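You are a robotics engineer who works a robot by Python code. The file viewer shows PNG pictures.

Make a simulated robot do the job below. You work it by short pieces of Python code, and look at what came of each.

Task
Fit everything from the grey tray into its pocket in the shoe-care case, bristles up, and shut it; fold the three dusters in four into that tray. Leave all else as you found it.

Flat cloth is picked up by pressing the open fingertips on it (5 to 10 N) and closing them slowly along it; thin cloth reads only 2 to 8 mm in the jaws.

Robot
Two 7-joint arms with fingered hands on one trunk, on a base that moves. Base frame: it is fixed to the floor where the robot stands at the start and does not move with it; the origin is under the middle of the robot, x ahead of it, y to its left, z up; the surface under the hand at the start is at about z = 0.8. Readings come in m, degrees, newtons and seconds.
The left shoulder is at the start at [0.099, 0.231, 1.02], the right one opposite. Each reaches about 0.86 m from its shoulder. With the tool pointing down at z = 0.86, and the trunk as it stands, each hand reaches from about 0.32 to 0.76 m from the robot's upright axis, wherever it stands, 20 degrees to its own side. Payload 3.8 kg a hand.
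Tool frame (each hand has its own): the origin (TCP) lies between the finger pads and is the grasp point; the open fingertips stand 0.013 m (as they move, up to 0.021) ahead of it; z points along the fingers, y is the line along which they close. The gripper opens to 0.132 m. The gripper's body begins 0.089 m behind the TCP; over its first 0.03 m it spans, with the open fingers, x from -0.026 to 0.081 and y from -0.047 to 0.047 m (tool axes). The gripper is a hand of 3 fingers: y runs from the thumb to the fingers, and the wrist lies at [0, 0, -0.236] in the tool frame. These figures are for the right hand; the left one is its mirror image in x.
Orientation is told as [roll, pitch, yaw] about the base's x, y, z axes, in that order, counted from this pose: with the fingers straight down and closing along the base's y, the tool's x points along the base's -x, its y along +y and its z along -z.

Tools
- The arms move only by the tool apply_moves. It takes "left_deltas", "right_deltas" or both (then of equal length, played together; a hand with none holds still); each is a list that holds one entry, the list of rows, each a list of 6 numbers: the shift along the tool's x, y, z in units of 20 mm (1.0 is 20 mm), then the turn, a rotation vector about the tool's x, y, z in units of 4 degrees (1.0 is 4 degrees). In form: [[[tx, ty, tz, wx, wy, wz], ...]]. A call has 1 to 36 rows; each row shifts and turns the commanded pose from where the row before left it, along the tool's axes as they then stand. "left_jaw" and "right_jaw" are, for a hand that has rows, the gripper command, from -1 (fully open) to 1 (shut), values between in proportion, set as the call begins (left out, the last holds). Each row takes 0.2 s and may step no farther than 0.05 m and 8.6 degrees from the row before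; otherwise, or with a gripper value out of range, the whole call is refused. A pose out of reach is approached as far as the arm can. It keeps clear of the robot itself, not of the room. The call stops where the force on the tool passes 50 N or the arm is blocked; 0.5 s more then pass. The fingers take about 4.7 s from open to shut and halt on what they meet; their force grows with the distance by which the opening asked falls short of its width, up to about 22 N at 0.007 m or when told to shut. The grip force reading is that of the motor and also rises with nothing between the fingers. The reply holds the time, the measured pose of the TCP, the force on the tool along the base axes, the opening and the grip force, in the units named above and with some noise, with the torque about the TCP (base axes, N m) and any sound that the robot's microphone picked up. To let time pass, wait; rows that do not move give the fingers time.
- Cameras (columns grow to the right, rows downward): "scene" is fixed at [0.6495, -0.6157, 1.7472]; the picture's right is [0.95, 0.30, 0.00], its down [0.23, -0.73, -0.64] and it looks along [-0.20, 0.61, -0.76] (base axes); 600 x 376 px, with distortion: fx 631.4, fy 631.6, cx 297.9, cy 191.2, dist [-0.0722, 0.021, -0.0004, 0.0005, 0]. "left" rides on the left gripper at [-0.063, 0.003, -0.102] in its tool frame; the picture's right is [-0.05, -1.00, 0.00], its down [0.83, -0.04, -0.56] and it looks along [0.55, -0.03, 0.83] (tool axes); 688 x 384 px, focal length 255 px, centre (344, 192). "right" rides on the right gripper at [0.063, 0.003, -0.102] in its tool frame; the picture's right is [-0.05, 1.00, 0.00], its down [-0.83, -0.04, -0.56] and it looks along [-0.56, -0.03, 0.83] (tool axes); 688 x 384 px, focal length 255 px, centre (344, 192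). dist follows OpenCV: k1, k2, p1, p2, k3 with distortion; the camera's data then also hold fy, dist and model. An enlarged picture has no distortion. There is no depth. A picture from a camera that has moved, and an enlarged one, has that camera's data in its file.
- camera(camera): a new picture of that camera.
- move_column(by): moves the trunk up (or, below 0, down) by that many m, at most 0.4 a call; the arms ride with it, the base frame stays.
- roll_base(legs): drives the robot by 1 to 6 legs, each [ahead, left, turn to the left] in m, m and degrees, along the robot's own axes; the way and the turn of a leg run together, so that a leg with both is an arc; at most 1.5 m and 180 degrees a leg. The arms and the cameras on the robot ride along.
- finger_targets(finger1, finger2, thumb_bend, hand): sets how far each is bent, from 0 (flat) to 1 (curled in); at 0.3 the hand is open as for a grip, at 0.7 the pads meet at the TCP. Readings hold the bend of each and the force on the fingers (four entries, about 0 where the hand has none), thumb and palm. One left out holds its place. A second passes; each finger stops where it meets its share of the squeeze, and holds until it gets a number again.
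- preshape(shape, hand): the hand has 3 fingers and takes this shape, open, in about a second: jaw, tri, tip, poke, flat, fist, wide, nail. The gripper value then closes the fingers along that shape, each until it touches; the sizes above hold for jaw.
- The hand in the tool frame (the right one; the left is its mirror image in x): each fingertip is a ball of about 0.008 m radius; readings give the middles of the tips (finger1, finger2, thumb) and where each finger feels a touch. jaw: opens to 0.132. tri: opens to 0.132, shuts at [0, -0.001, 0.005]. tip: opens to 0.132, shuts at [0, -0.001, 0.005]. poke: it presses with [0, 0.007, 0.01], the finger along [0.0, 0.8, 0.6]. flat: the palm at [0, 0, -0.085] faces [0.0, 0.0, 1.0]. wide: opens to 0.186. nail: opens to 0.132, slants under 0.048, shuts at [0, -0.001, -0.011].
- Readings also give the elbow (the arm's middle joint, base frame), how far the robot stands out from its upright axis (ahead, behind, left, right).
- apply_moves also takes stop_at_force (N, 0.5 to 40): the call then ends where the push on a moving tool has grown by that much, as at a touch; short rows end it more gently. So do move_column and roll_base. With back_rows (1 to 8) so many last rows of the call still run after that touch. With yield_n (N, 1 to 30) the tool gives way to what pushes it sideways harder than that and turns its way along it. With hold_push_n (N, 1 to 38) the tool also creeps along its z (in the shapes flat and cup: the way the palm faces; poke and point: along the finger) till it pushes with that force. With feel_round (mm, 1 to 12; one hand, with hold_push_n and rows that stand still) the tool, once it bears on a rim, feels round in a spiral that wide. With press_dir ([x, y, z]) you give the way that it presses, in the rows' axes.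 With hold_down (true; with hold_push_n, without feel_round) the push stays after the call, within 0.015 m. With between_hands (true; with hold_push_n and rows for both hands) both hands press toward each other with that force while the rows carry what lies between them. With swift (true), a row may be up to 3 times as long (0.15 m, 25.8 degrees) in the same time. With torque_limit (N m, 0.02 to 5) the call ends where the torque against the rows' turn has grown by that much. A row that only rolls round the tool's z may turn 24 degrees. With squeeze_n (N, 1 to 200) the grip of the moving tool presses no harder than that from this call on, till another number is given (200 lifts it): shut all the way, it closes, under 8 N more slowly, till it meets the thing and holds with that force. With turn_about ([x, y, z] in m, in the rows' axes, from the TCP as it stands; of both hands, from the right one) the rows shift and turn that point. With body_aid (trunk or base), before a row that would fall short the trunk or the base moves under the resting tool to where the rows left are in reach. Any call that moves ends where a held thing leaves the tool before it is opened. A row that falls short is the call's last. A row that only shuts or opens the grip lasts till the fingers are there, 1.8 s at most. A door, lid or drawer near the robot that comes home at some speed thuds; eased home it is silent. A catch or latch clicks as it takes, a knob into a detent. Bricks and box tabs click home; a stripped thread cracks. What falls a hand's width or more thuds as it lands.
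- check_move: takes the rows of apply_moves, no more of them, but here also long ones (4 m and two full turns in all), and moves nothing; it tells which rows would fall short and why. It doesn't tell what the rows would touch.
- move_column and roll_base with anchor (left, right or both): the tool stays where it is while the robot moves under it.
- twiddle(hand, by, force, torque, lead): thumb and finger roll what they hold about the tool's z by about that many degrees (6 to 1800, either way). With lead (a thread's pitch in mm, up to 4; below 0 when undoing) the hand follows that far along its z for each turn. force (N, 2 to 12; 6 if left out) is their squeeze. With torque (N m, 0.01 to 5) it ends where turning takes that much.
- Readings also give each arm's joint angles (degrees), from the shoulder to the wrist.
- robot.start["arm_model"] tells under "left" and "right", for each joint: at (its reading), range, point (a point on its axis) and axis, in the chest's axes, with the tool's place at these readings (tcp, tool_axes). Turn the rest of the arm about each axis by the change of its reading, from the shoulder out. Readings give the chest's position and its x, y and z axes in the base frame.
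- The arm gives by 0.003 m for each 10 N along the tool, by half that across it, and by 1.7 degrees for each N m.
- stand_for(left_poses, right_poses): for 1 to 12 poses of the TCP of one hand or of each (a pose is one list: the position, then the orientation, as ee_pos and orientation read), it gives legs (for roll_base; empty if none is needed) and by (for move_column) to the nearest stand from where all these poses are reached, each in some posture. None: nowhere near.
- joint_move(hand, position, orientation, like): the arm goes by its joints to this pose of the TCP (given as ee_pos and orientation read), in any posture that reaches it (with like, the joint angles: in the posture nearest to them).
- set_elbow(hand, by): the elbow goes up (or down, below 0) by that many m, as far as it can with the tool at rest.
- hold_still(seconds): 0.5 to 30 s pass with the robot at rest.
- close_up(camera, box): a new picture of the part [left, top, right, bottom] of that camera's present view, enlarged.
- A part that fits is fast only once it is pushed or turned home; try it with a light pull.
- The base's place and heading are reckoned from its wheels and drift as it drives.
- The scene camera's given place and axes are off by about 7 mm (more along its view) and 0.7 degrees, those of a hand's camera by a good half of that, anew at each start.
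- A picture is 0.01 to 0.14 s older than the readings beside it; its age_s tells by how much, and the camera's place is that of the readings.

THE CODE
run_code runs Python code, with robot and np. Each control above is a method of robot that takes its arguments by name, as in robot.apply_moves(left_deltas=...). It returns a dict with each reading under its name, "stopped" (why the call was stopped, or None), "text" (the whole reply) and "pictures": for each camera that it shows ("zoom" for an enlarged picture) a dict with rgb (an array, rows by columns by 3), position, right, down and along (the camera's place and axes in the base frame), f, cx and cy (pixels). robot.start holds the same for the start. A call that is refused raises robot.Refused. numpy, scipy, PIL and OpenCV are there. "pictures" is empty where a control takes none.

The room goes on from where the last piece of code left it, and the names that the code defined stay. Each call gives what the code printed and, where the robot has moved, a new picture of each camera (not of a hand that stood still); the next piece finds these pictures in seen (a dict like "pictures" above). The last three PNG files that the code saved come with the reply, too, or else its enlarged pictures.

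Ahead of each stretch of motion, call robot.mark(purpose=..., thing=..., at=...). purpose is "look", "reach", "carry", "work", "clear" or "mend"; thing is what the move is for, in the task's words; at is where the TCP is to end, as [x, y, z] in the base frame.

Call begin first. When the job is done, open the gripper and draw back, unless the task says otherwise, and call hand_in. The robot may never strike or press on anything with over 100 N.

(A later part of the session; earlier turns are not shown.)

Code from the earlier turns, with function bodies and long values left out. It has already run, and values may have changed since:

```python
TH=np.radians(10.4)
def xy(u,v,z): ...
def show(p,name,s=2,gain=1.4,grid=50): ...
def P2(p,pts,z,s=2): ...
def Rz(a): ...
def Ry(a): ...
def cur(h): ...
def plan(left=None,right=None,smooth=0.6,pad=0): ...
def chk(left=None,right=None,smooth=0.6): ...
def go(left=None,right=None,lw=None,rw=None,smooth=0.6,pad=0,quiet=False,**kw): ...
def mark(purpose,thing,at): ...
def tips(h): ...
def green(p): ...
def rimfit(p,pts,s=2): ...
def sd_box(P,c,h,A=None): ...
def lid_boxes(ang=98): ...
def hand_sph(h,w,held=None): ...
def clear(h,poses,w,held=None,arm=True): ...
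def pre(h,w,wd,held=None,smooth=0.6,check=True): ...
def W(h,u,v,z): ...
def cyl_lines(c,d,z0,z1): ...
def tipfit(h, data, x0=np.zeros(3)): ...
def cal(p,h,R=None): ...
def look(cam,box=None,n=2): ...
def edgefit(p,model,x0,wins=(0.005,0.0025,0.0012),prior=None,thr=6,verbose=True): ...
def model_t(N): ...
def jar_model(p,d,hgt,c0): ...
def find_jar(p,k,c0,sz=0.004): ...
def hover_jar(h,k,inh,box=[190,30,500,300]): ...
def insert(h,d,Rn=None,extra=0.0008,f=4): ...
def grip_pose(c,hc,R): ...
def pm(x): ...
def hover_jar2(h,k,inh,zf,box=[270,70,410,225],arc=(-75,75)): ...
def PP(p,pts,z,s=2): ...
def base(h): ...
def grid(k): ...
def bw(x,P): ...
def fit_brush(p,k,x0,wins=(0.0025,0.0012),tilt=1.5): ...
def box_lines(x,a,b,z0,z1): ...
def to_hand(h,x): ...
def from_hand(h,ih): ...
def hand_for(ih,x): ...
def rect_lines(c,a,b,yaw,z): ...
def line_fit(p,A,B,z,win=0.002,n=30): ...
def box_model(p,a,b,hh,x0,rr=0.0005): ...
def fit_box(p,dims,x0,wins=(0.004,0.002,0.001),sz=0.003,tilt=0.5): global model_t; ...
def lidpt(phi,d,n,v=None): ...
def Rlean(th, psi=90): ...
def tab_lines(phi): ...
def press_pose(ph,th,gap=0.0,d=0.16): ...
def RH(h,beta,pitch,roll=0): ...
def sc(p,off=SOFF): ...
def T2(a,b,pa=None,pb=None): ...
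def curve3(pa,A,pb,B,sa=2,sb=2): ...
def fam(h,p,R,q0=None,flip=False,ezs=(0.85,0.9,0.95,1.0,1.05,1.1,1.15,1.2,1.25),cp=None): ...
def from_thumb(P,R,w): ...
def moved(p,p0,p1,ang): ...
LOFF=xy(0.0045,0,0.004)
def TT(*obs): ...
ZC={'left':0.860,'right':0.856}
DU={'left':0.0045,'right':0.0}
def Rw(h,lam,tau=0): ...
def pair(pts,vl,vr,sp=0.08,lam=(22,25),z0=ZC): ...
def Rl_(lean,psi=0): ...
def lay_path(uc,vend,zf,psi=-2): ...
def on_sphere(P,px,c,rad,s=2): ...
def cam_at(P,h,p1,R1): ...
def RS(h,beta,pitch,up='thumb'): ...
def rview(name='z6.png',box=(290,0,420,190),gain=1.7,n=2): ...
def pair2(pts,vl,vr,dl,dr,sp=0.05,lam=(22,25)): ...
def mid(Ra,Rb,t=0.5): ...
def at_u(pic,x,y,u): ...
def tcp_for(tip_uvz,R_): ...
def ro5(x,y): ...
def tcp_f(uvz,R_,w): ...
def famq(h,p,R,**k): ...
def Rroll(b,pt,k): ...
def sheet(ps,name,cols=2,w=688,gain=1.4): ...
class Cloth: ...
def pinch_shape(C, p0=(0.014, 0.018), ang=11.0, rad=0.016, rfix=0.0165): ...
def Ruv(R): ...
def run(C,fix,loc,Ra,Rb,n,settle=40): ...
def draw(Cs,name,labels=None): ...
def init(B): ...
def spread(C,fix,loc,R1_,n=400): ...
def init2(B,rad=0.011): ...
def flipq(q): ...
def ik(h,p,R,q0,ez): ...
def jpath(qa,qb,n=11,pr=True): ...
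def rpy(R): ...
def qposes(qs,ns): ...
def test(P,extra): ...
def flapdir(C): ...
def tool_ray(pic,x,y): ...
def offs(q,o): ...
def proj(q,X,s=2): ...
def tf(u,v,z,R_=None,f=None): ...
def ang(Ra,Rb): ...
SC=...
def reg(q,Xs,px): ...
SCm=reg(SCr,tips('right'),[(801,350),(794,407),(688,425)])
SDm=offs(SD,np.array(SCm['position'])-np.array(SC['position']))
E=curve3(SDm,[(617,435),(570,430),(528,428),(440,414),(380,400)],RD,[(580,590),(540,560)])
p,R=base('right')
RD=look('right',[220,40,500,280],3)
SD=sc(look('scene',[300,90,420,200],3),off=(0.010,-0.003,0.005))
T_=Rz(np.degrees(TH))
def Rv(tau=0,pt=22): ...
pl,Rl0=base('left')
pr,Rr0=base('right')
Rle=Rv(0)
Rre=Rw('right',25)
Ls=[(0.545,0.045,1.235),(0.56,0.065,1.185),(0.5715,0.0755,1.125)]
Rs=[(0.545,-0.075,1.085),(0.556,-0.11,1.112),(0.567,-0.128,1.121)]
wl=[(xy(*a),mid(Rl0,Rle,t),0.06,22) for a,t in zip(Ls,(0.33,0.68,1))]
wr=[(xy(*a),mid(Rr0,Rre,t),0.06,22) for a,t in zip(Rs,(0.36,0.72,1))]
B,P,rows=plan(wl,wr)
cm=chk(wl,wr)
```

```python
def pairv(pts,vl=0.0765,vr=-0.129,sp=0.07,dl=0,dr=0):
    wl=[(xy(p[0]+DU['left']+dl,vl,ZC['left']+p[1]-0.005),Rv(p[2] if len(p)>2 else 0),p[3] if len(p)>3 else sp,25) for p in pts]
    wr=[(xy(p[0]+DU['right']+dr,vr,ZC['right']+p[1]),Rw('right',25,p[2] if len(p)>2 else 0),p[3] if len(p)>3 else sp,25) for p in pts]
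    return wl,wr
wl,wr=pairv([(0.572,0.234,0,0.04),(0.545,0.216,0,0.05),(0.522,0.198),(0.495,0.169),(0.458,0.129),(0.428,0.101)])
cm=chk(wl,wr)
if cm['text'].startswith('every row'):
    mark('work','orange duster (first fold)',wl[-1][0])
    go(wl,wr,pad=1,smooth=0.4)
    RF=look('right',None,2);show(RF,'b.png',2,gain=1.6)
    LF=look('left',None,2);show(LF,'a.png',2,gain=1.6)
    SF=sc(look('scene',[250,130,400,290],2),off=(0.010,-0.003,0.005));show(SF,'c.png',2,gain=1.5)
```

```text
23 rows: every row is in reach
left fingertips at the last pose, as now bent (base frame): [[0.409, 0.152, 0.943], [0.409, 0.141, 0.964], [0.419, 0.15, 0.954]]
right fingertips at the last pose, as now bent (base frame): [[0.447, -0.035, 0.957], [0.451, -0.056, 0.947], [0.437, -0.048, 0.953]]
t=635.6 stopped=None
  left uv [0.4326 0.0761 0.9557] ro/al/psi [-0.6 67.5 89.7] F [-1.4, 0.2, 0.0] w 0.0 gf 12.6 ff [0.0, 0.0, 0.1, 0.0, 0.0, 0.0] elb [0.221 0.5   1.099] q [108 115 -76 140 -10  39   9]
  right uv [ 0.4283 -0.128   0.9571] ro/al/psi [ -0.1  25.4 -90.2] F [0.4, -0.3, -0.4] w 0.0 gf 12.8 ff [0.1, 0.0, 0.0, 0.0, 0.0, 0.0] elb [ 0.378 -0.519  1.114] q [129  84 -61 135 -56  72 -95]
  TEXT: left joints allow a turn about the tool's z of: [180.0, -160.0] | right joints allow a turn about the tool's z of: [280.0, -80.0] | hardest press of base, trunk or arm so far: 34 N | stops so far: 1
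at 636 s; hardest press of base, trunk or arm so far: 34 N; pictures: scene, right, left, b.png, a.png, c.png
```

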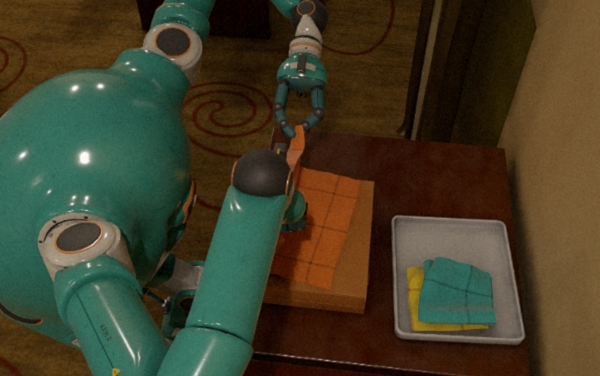

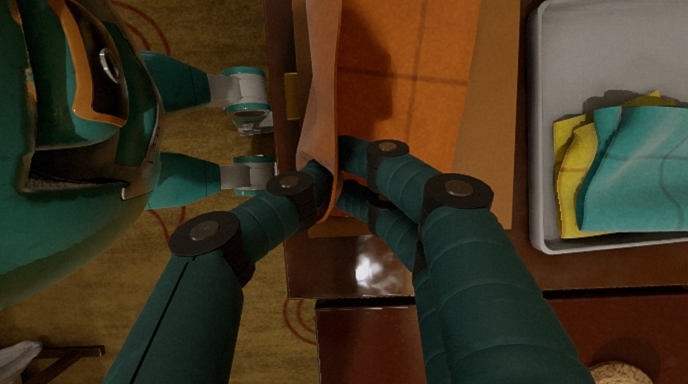

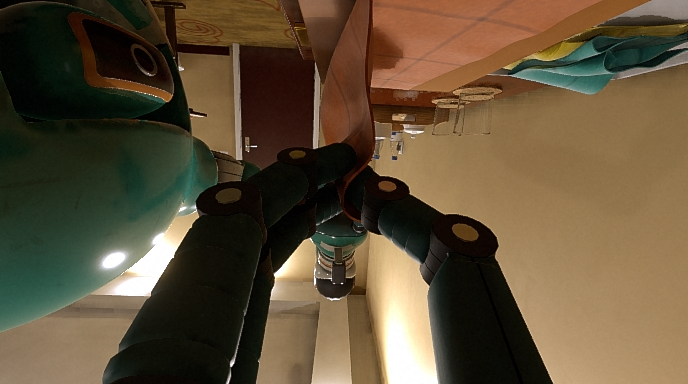

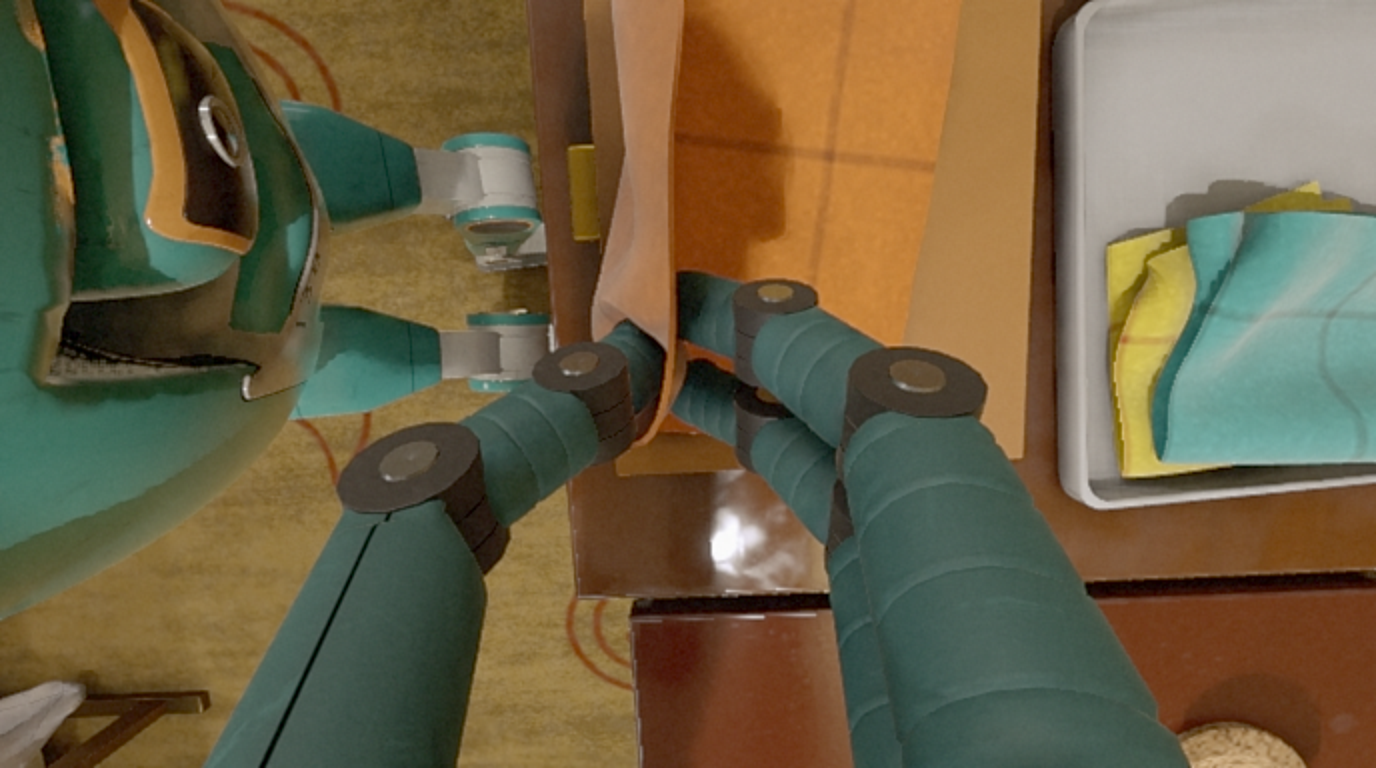

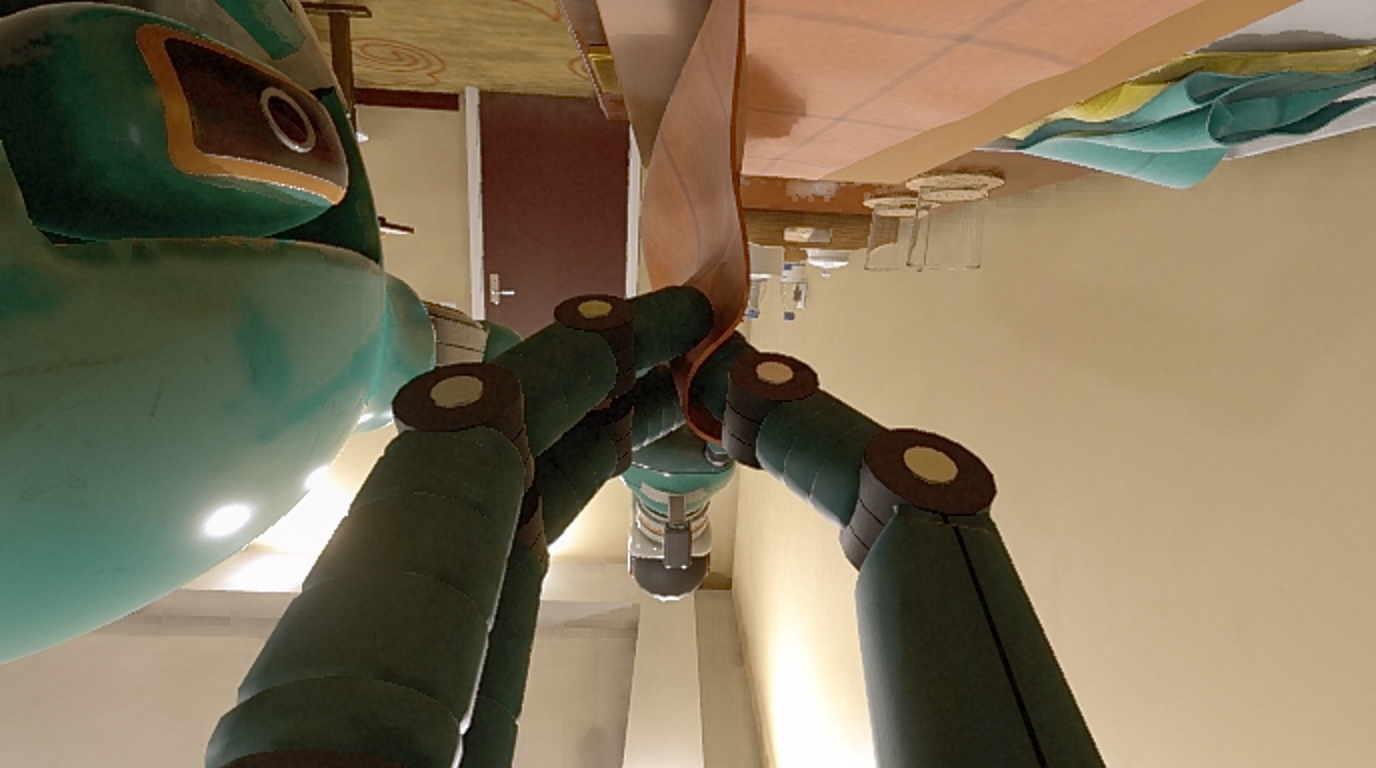

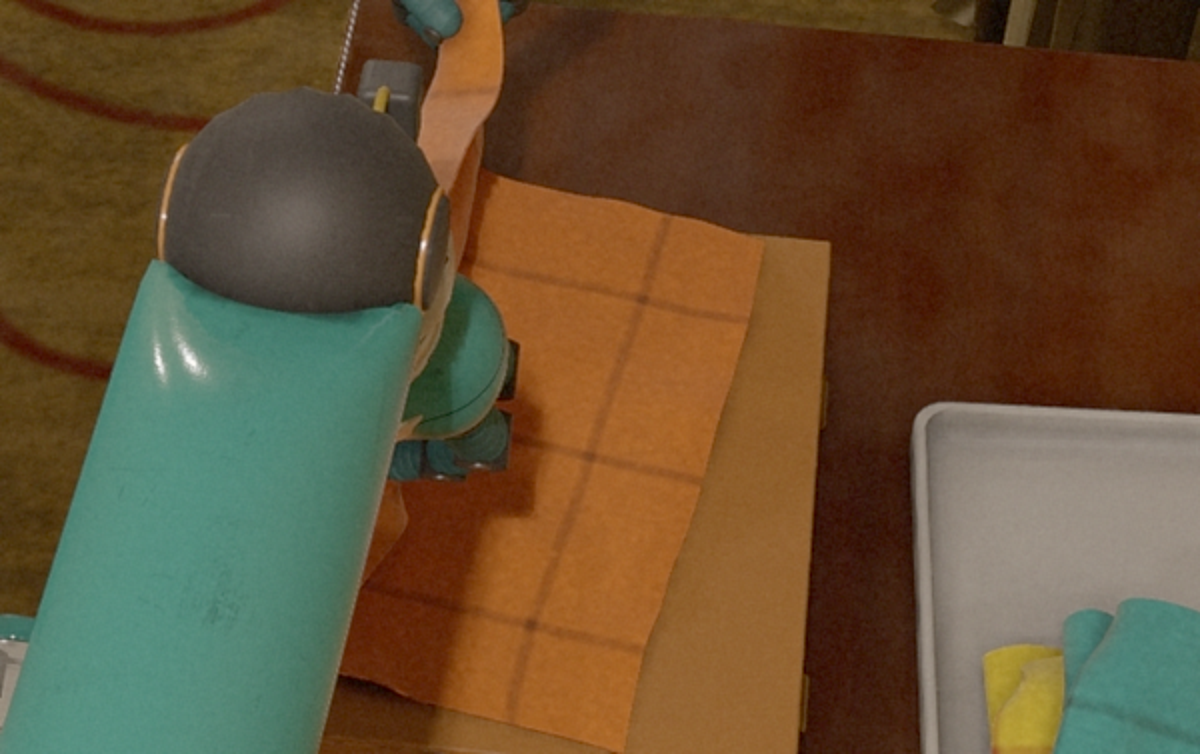

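```python
pts=[(765,240),(747,321),(701,481),(643,650),(623,752),(668,214),(643,299),(591,457),(531,625),(512,722),(485,171),(470,263),(512,440),(365,591),(345,676)]
Q=P2(SF,pts,0.862)
for a,b in zip(pts,Q): print(a,b)
print(P2(RF,[(958,10),(936,165),(905,335),(832,155),(680,137),(690,432)],0.858))
```

```text
(765, 240) [0.5546 0.0579 0.862 ]
(747, 321) [0.5504 0.0153 0.862 ]
(701, 481) [ 0.5386 -0.064   0.862 ]
(643, 650) [ 0.524  -0.1411  0.862 ]
(623, 752) [ 0.5209 -0.1838  0.862 ]
(668, 214) [0.5151 0.0668 0.862 ]
(643, 299) [0.5092 0.0212 0.862 ]
(591, 457) [ 0.4969 -0.0582  0.862 ]
(531, 625) [ 0.4832 -0.1357  0.862 ]
(512, 722) [ 0.4813 -0.1767  0.862 ]
(485, 171) [0.4394 0.0806 0.862 ]
(470, 263) [0.4397 0.031  0.862 ]
(512, 440) [ 0.4666 -0.054   0.862 ]
(365, 591) [ 0.422  -0.1287  0.862 ]
(345, 676) [ 0.4204 -0.1654  0.862 ]
[[ 0.5371 -0.0101  0.858 ]
 [ 0.53   -0.0653  0.858 ]
 [ 0.5188 -0.1313  0.858 ]
 [ 0.4896 -0.0593  0.858 ]
 [ 0.4302 -0.0493  0.858 ]
 [ 0.4284 -0.1684  0.858 ]]
at 636 s; hardest press of base, trunk or arm so far: 34 N; pictures: none, as the robot has not moved
```

```python
VL,VR=0.081,-0.126
w1=pairv([(0.468,0.15,0,0.09),(0.52,0.205,0,0.09)]);w2=pairv([(0.572,0.245,0,0.08),(0.598,0.245,0,0.04)],VL,VR)
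wl,wr=w1[0]+w2[0],w1[1]+w2[1]
cm=chk(wl,wr)
if cm['text'].startswith('every row'):
    mark('mend','orange duster (laid askew)',wl[-1][0])
    go(wl,wr,pad=1,smooth=0.5)
    RF=look('right',[230,0,460,230],2);show(RF,'b.png',2,gain=1.6)
    LF=look('left',[230,0,460,230],2);show(LF,'a.png',2,gain=1.6)
    SF=sc(look('scene',[280,60,460,300],2),off=(0.010,-0.003,0.005));show(SF,'c.png',2,gain=1.5)
```

```text
18 rows: every row is in reach
left fingertips at the last pose, as now bent (base frame): [[0.575, 0.189, 1.087], [0.575, 0.178, 1.108], [0.585, 0.186, 1.098]]
right fingertips at the last pose, as now bent (base frame): [[0.613, -0.002, 1.101], [0.617, -0.023, 1.091], [0.603, -0.015, 1.097]]
t=639.6 stopped=None
  left uv [0.602  0.0817 1.0998] ro/al/psi [ 0.5 68.5 90.6] F [-1.6, -0.1, -0.3] w 0.0 gf 13.5 ff [0.0, 0.0, 0.1, 0.1, 0.0, 0.0] elb [0.356 0.45  1.102] q [126  89 -71  94 -18  63  30]
  right uv [ 0.5973 -0.1253  1.1014] ro/al/psi [  0.1  24.8 -90.1] F [0.3, -0.1, -0.1] w 0.0 gf 13.3 ff [0.0, 0.0, 0.1, 0.0, 0.1, 0.0] elb [ 0.44  -0.423  1.156] q [ 141   64  -63   81  -56   99 -118]
  TEXT: left joints allow a turn about the tool's z of: [240.0, -150.0] | right joints allow a turn about the tool's z of: [300.0, -60.0] | hardest press of base, trunk or arm so far: 34 N | stops so far: 1
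at 641 s; hardest press of base, trunk or arm so far: 34 N; pictures: scene, right, left, b.png, a.png, c.png
```

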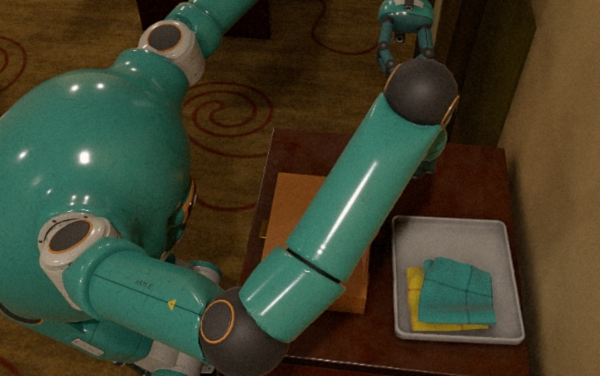

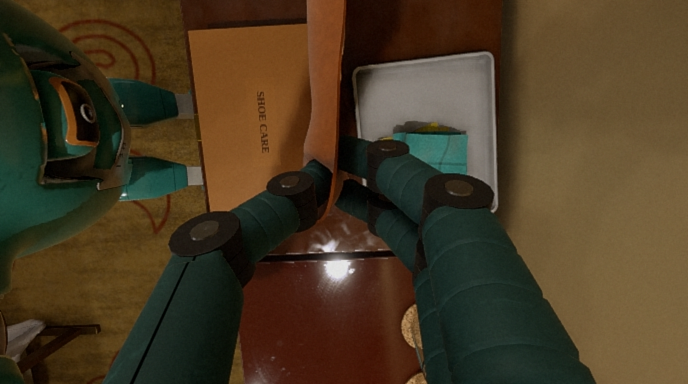

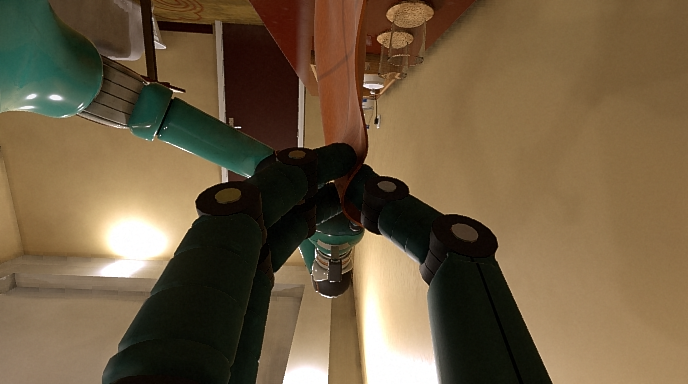

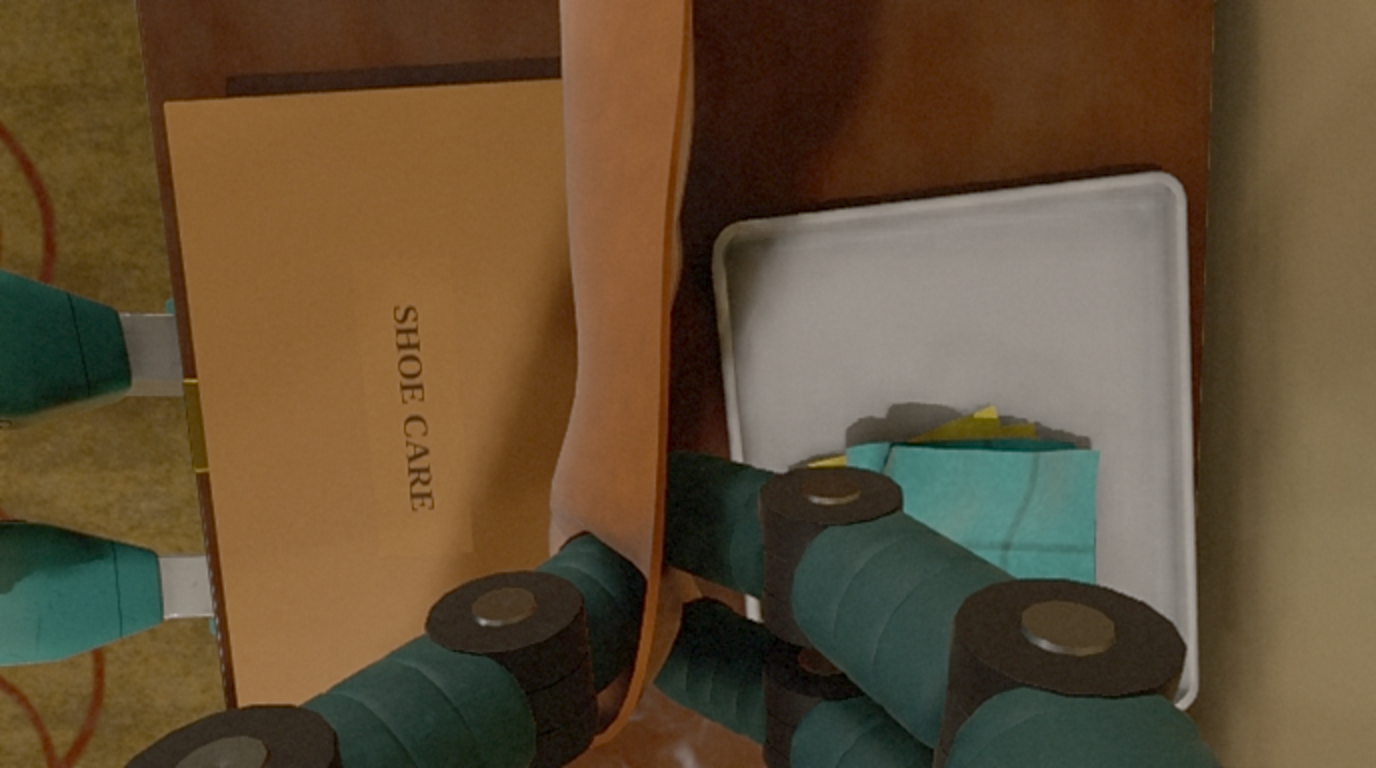

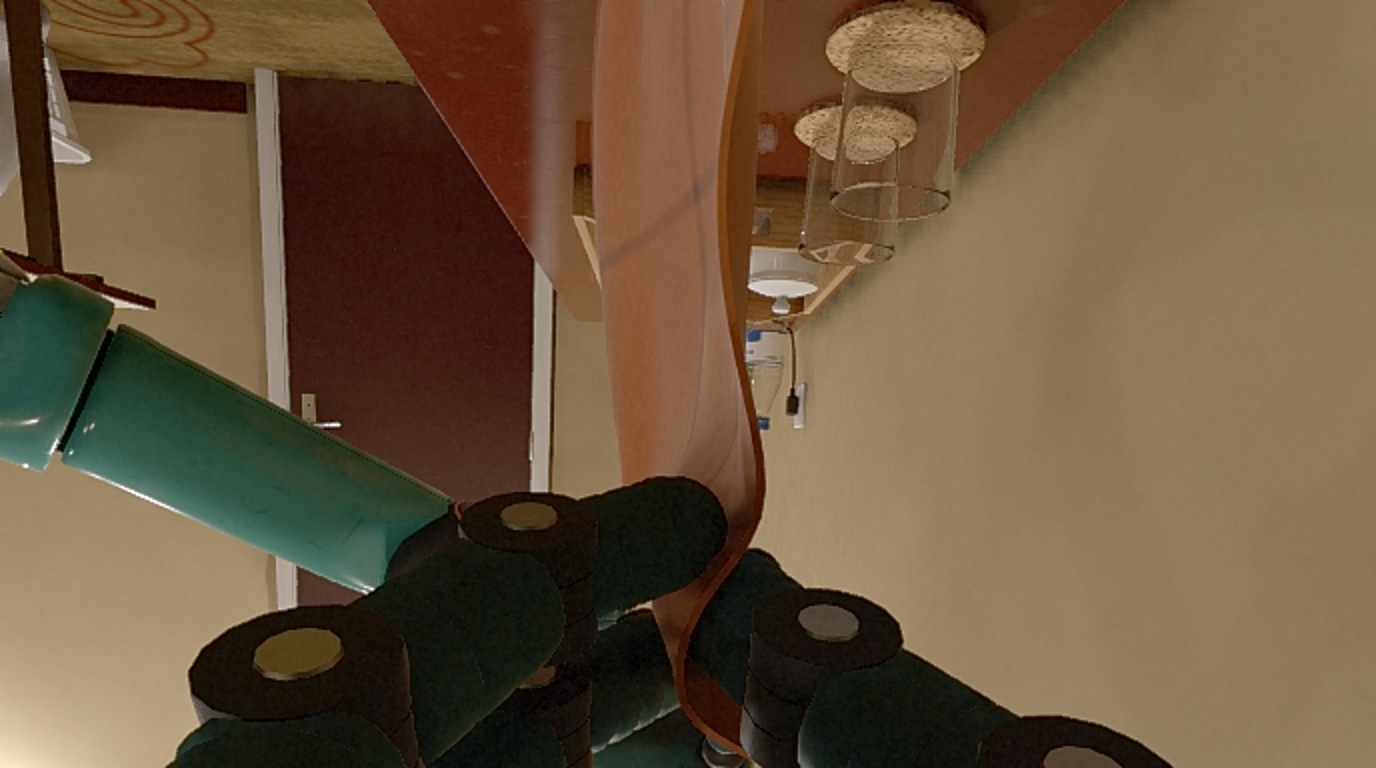

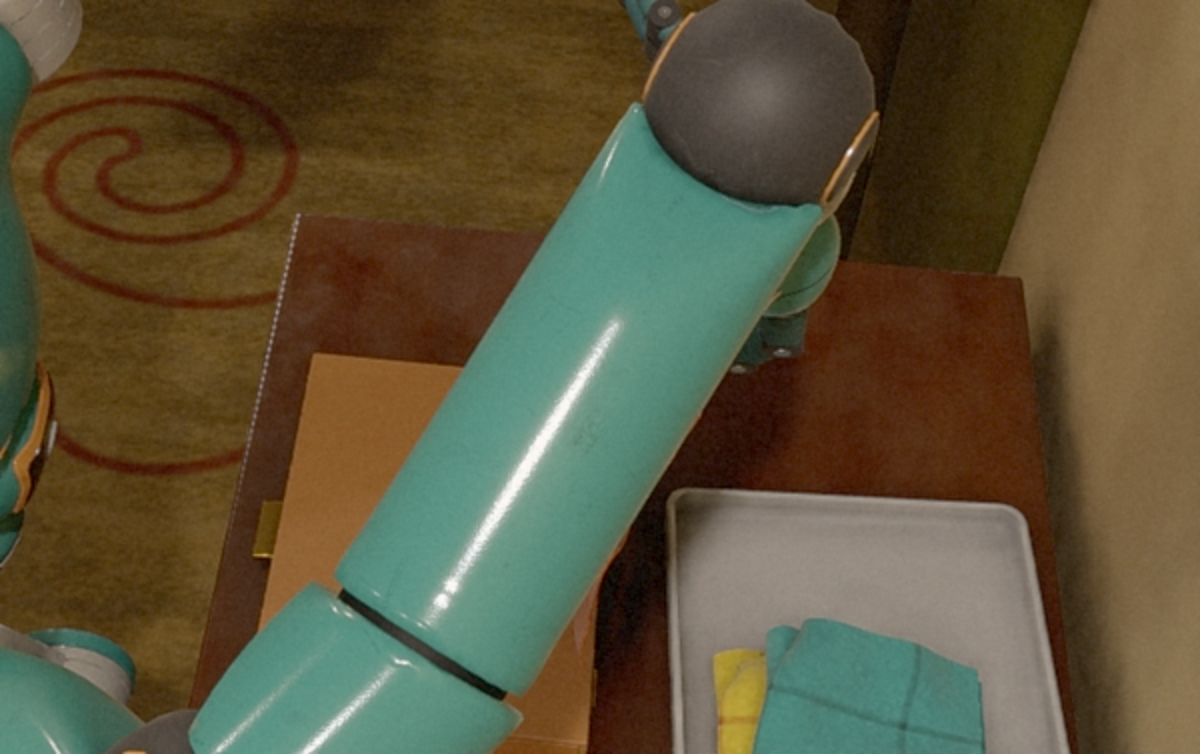

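```python
print(P2(SF,[(581,652)],0.875))
wl,wr=pairv([(0.614,0.226,0,0.04),(0.602,0.213,0,0.04),(0.56,0.209,0,0.06),(0.525,0.201,0,0.06),(0.492,0.188,0,0.06),(0.467,0.164),(0.445,0.13),(0.428,0.101)],VL,VR)
cm=chk(wl,wr)
if cm['text'].startswith('every row'):
    mark('work','orange duster (first fold)',wl[-1][0])
    go(wl,wr,pad=1,smooth=0.4)
    RF=look('right',None,2);show(RF,'b.png',2,gain=1.6)
    LF=look('left',None,2);show(LF,'a.png',2,gain=1.6)
    SF=sc(look('scene',[250,140,400,300],2),off=(0.010,-0.003,0.005));show(SF,'c.png',2,gain=1.5)
```

```text
[[ 0.5736 -0.1432  0.875 ]]
26 rows: every row is in reach
left fingertips at the last pose, as now bent (base frame): [[0.408, 0.158, 0.943], [0.408, 0.147, 0.964], [0.418, 0.156, 0.954]]
right fingertips at the last pose, as now bent (base frame): [[0.446, -0.033, 0.957], [0.45, -0.054, 0.947], [0.437, -0.046, 0.953]]
t=646.0 stopped=None
  left uv [0.4334 0.0819 0.9556] ro/al/psi [-0.8 68.  89. ] F [-1.8, 0.2, -0.2] w 0.0 gf 13.1 ff [0.1, 0.0, 0.0, 0.0, 0.0, 0.1] elb [0.218 0.501 1.099] q [108 116 -75 139  -8  41   7]
  right uv [ 0.4284 -0.1265  0.9569] ro/al/psi [  0.   24.9 -90.1] F [0.4, 0.2, -0.2] w 0.0 gf 13.1 ff [0.0, 0.1, 0.0, 0.0, 0.0, 0.1] elb [ 0.381 -0.515  1.114] q [130  84 -60 135 -56  73 -94]
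  TEXT: left joints allow a turn about the tool's z of: [180.0, -170.0] | right joints allow a turn about the tool's z of: [280.0, -80.0] | hardest press of base, trunk or arm so far: 34 N | stops so far: 1
at 646 s; hardest press of base, trunk or arm so far: 34 N; pictures: scene, right, left, b.png, a.png, c.png
```

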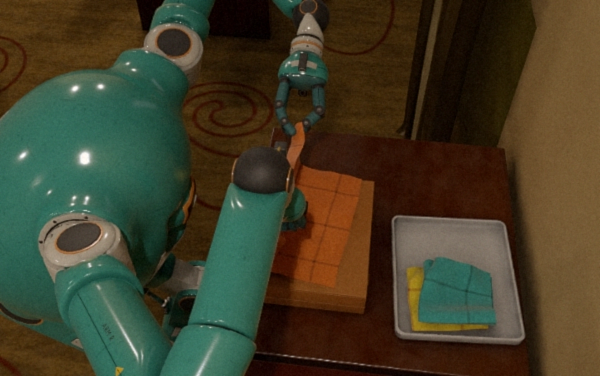

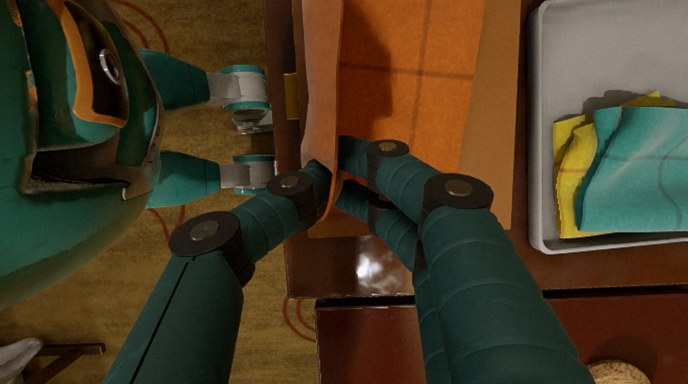

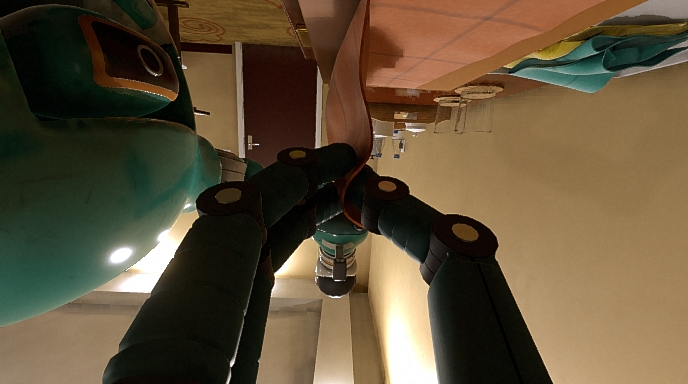

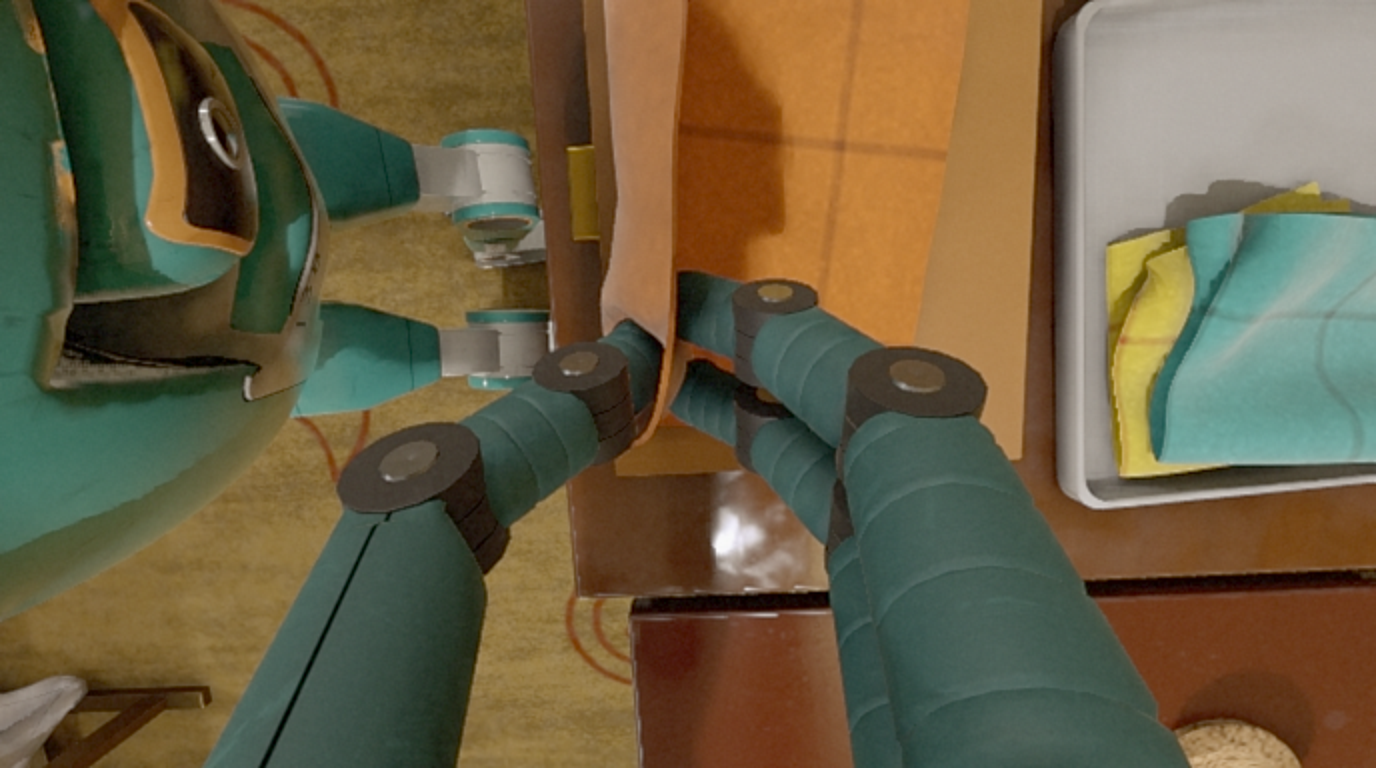

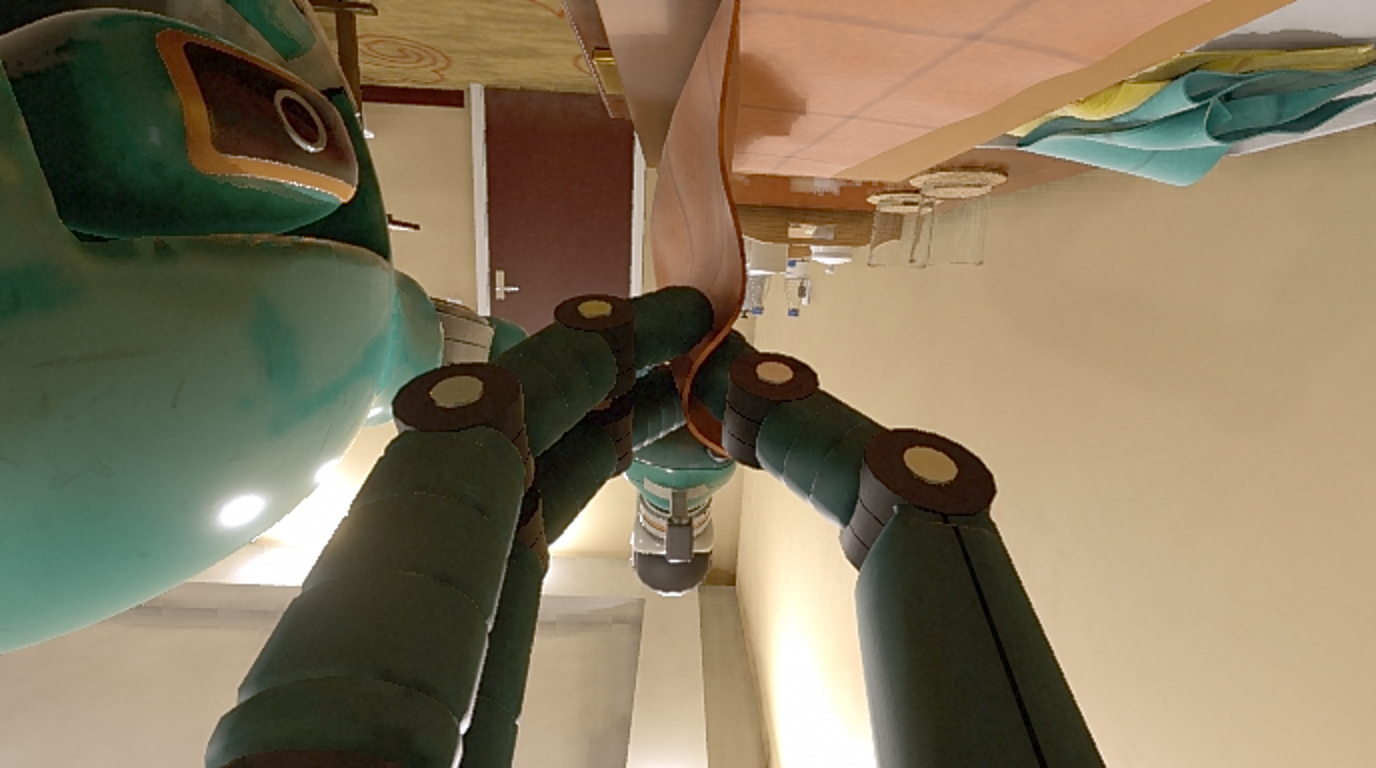

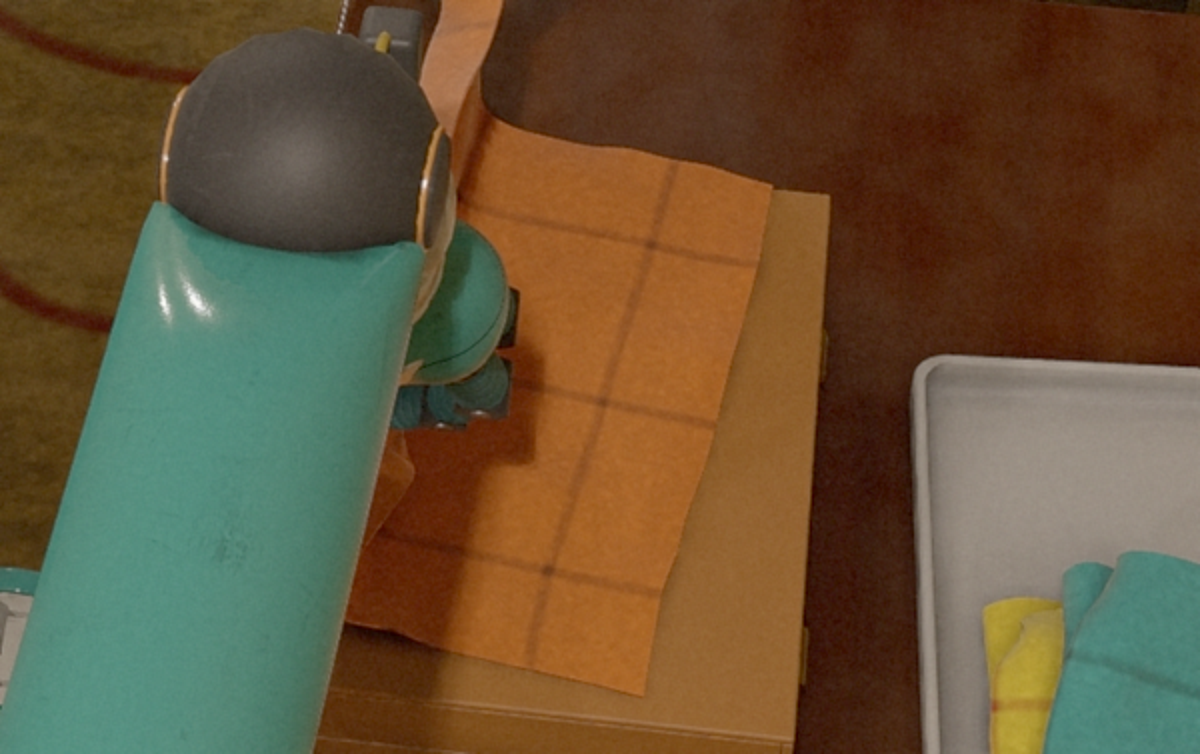

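```python
print(P2(SF,[(773,184),(643,696),(677,161),(580,147),(500,120)],0.862))
def Tf(u,v,k=1.0):
    a=np.radians(8*k);c=np.array([0.538,-0.063]);d=np.array([u,v])-c
    return c+np.array([d[0]*np.cos(a)-d[1]*np.sin(a),d[0]*np.sin(a)+d[1]*np.cos(a)])+k*np.array([0.014,0.029])
def pairT(pts):
    wl=[];wr=[]
    for u,h,k,sp in pts:
        a=Tf(u+0.0045,0.0765+(1-k)*0.004,k);b=Tf(u+0.0045,-0.128+(1-k)*0.002,k)
        wl.append((xy(a[0],a[1],ZC['left']+h-0.005),Rz(4*k)@Rv(0),sp,25))
        wr.append((xy(b[0]-0.0045,b[1]-0.001,ZC['right']+h),Rz(8*k)@Rw('right',25),sp,25))
    return wl,wr
up=[(0.468,0.15,0,0.09),(0.515,0.205,0.1,0.09),(0.55,0.24,0.55,0.07),(0.572,0.24,1,0.05)]
dn=[(0.568,0.232,1,0.03),(0.545,0.216,1,0.05),(0.522,0.198,1,0.07),(0.495,0.169,1,0.07),(0.458,0.129,1,0.07),(0.430,0.102,1,0.07)]
wl,wr=pairT(up+dn)
cm=chk(wl,wr)
if cm['text'].startswith('every row'):
    mark('mend','orange duster (laid askew)',wl[3][0])
    go(wl[:4],wr[:4],pad=1,smooth=0.5)
    mark('work','orange duster (first fold)',wl[-1][0])
    go(wl[4:],wr[4:],pad=1,smooth=0.4)
    RF=look('right',None,2);show(RF,'b.png',2,gain=1.6)
    LF=look('left',None,2);show(LF,'a.png',2,gain=1.6)
    SF=sc(look('scene',[250,140,400,300],2),off=(0.010,-0.003,0.005));show(SF,'c.png',2,gain=1.5)
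```

```text
[[ 0.5576  0.0631  0.862 ]
 [ 0.5276 -0.1794  0.862 ]
 [ 0.5186  0.0705  0.862 ]
 [ 0.4791  0.0731  0.862 ]
 [ 0.4453  0.0836  0.862 ]]
35 rows: every row is in reach
left fingertips at the last pose, as now bent (base frame): [[0.404, 0.165, 0.944], [0.405, 0.154, 0.965], [0.414, 0.163, 0.955]]
right fingertips at the last pose, as now bent (base frame): [[0.467, -0.015, 0.958], [0.474, -0.036, 0.948], [0.459, -0.03, 0.954]]
t=650.1 stopped=None
  left uv [0.5709 0.1092 1.0951] ro/al/psi [ 0.7 67.8 94.8] F [-1.8, 0.3, 0.0] w 0.0 gf 12.9 ff [0.0, 0.0, 0.0, 0.0, 0.1, 0.1] elb [0.31  0.476 1.101] q [124  98 -69 104 -17  60  33]
  right uv [ 0.5939 -0.094   1.0962] ro/al/psi [  0.4  25.1 -81.7] F [0.2, -0.4, -0.2] w 0.0 gf 13.5 ff [0.0, 0.0, 0.0, 0.0, 0.0, 0.0] elb [ 0.455 -0.398  1.153] q [ 140   59  -62   78  -56   99 -123]
  TEXT: left joints allow a turn about the tool's z of: [240.0, -140.0] | right joints allow a turn about the tool's z of: [310.0, -50.0] | hardest press of base, trunk or arm so far: 34 N | stops so far: 1
t=654.0 stopped=None
  left uv [0.4302 0.0902 0.9559] ro/al/psi [ 0.1 67.9 94. ] F [-1.4, 0.0, -0.1] w 0.0 gf 13.4 ff [0.1, 0.0, 0.0, 0.1, 0.0, 0.1] elb [0.194 0.502 1.1  ] q [114 120 -82 142  -9  39   9]
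  right uv [ 0.4536 -0.1138  0.9583] ro/al/psi [ -0.2  25.2 -82. ] F [0.4, -0.3, 0.0] w 0.0 gf 13.4 ff [0.0, 0.0, 0.0, 0.1, 0.0, 0.1] elb [ 0.405 -0.498  1.106] q [ 127   78  -61  127  -56   76 -106]
  TEXT: left joints allow a turn about the tool's z of: [190.0, -210.0] | right joints allow a turn about the tool's z of: [290.0, -70.0] | hardest press of base, trunk or arm so far: 34 N | stops so far: 1
at 654 s; hardest press of base, trunk or arm so far: 34 N; pictures: scene, right, left, b.png, a.png, c.png
```

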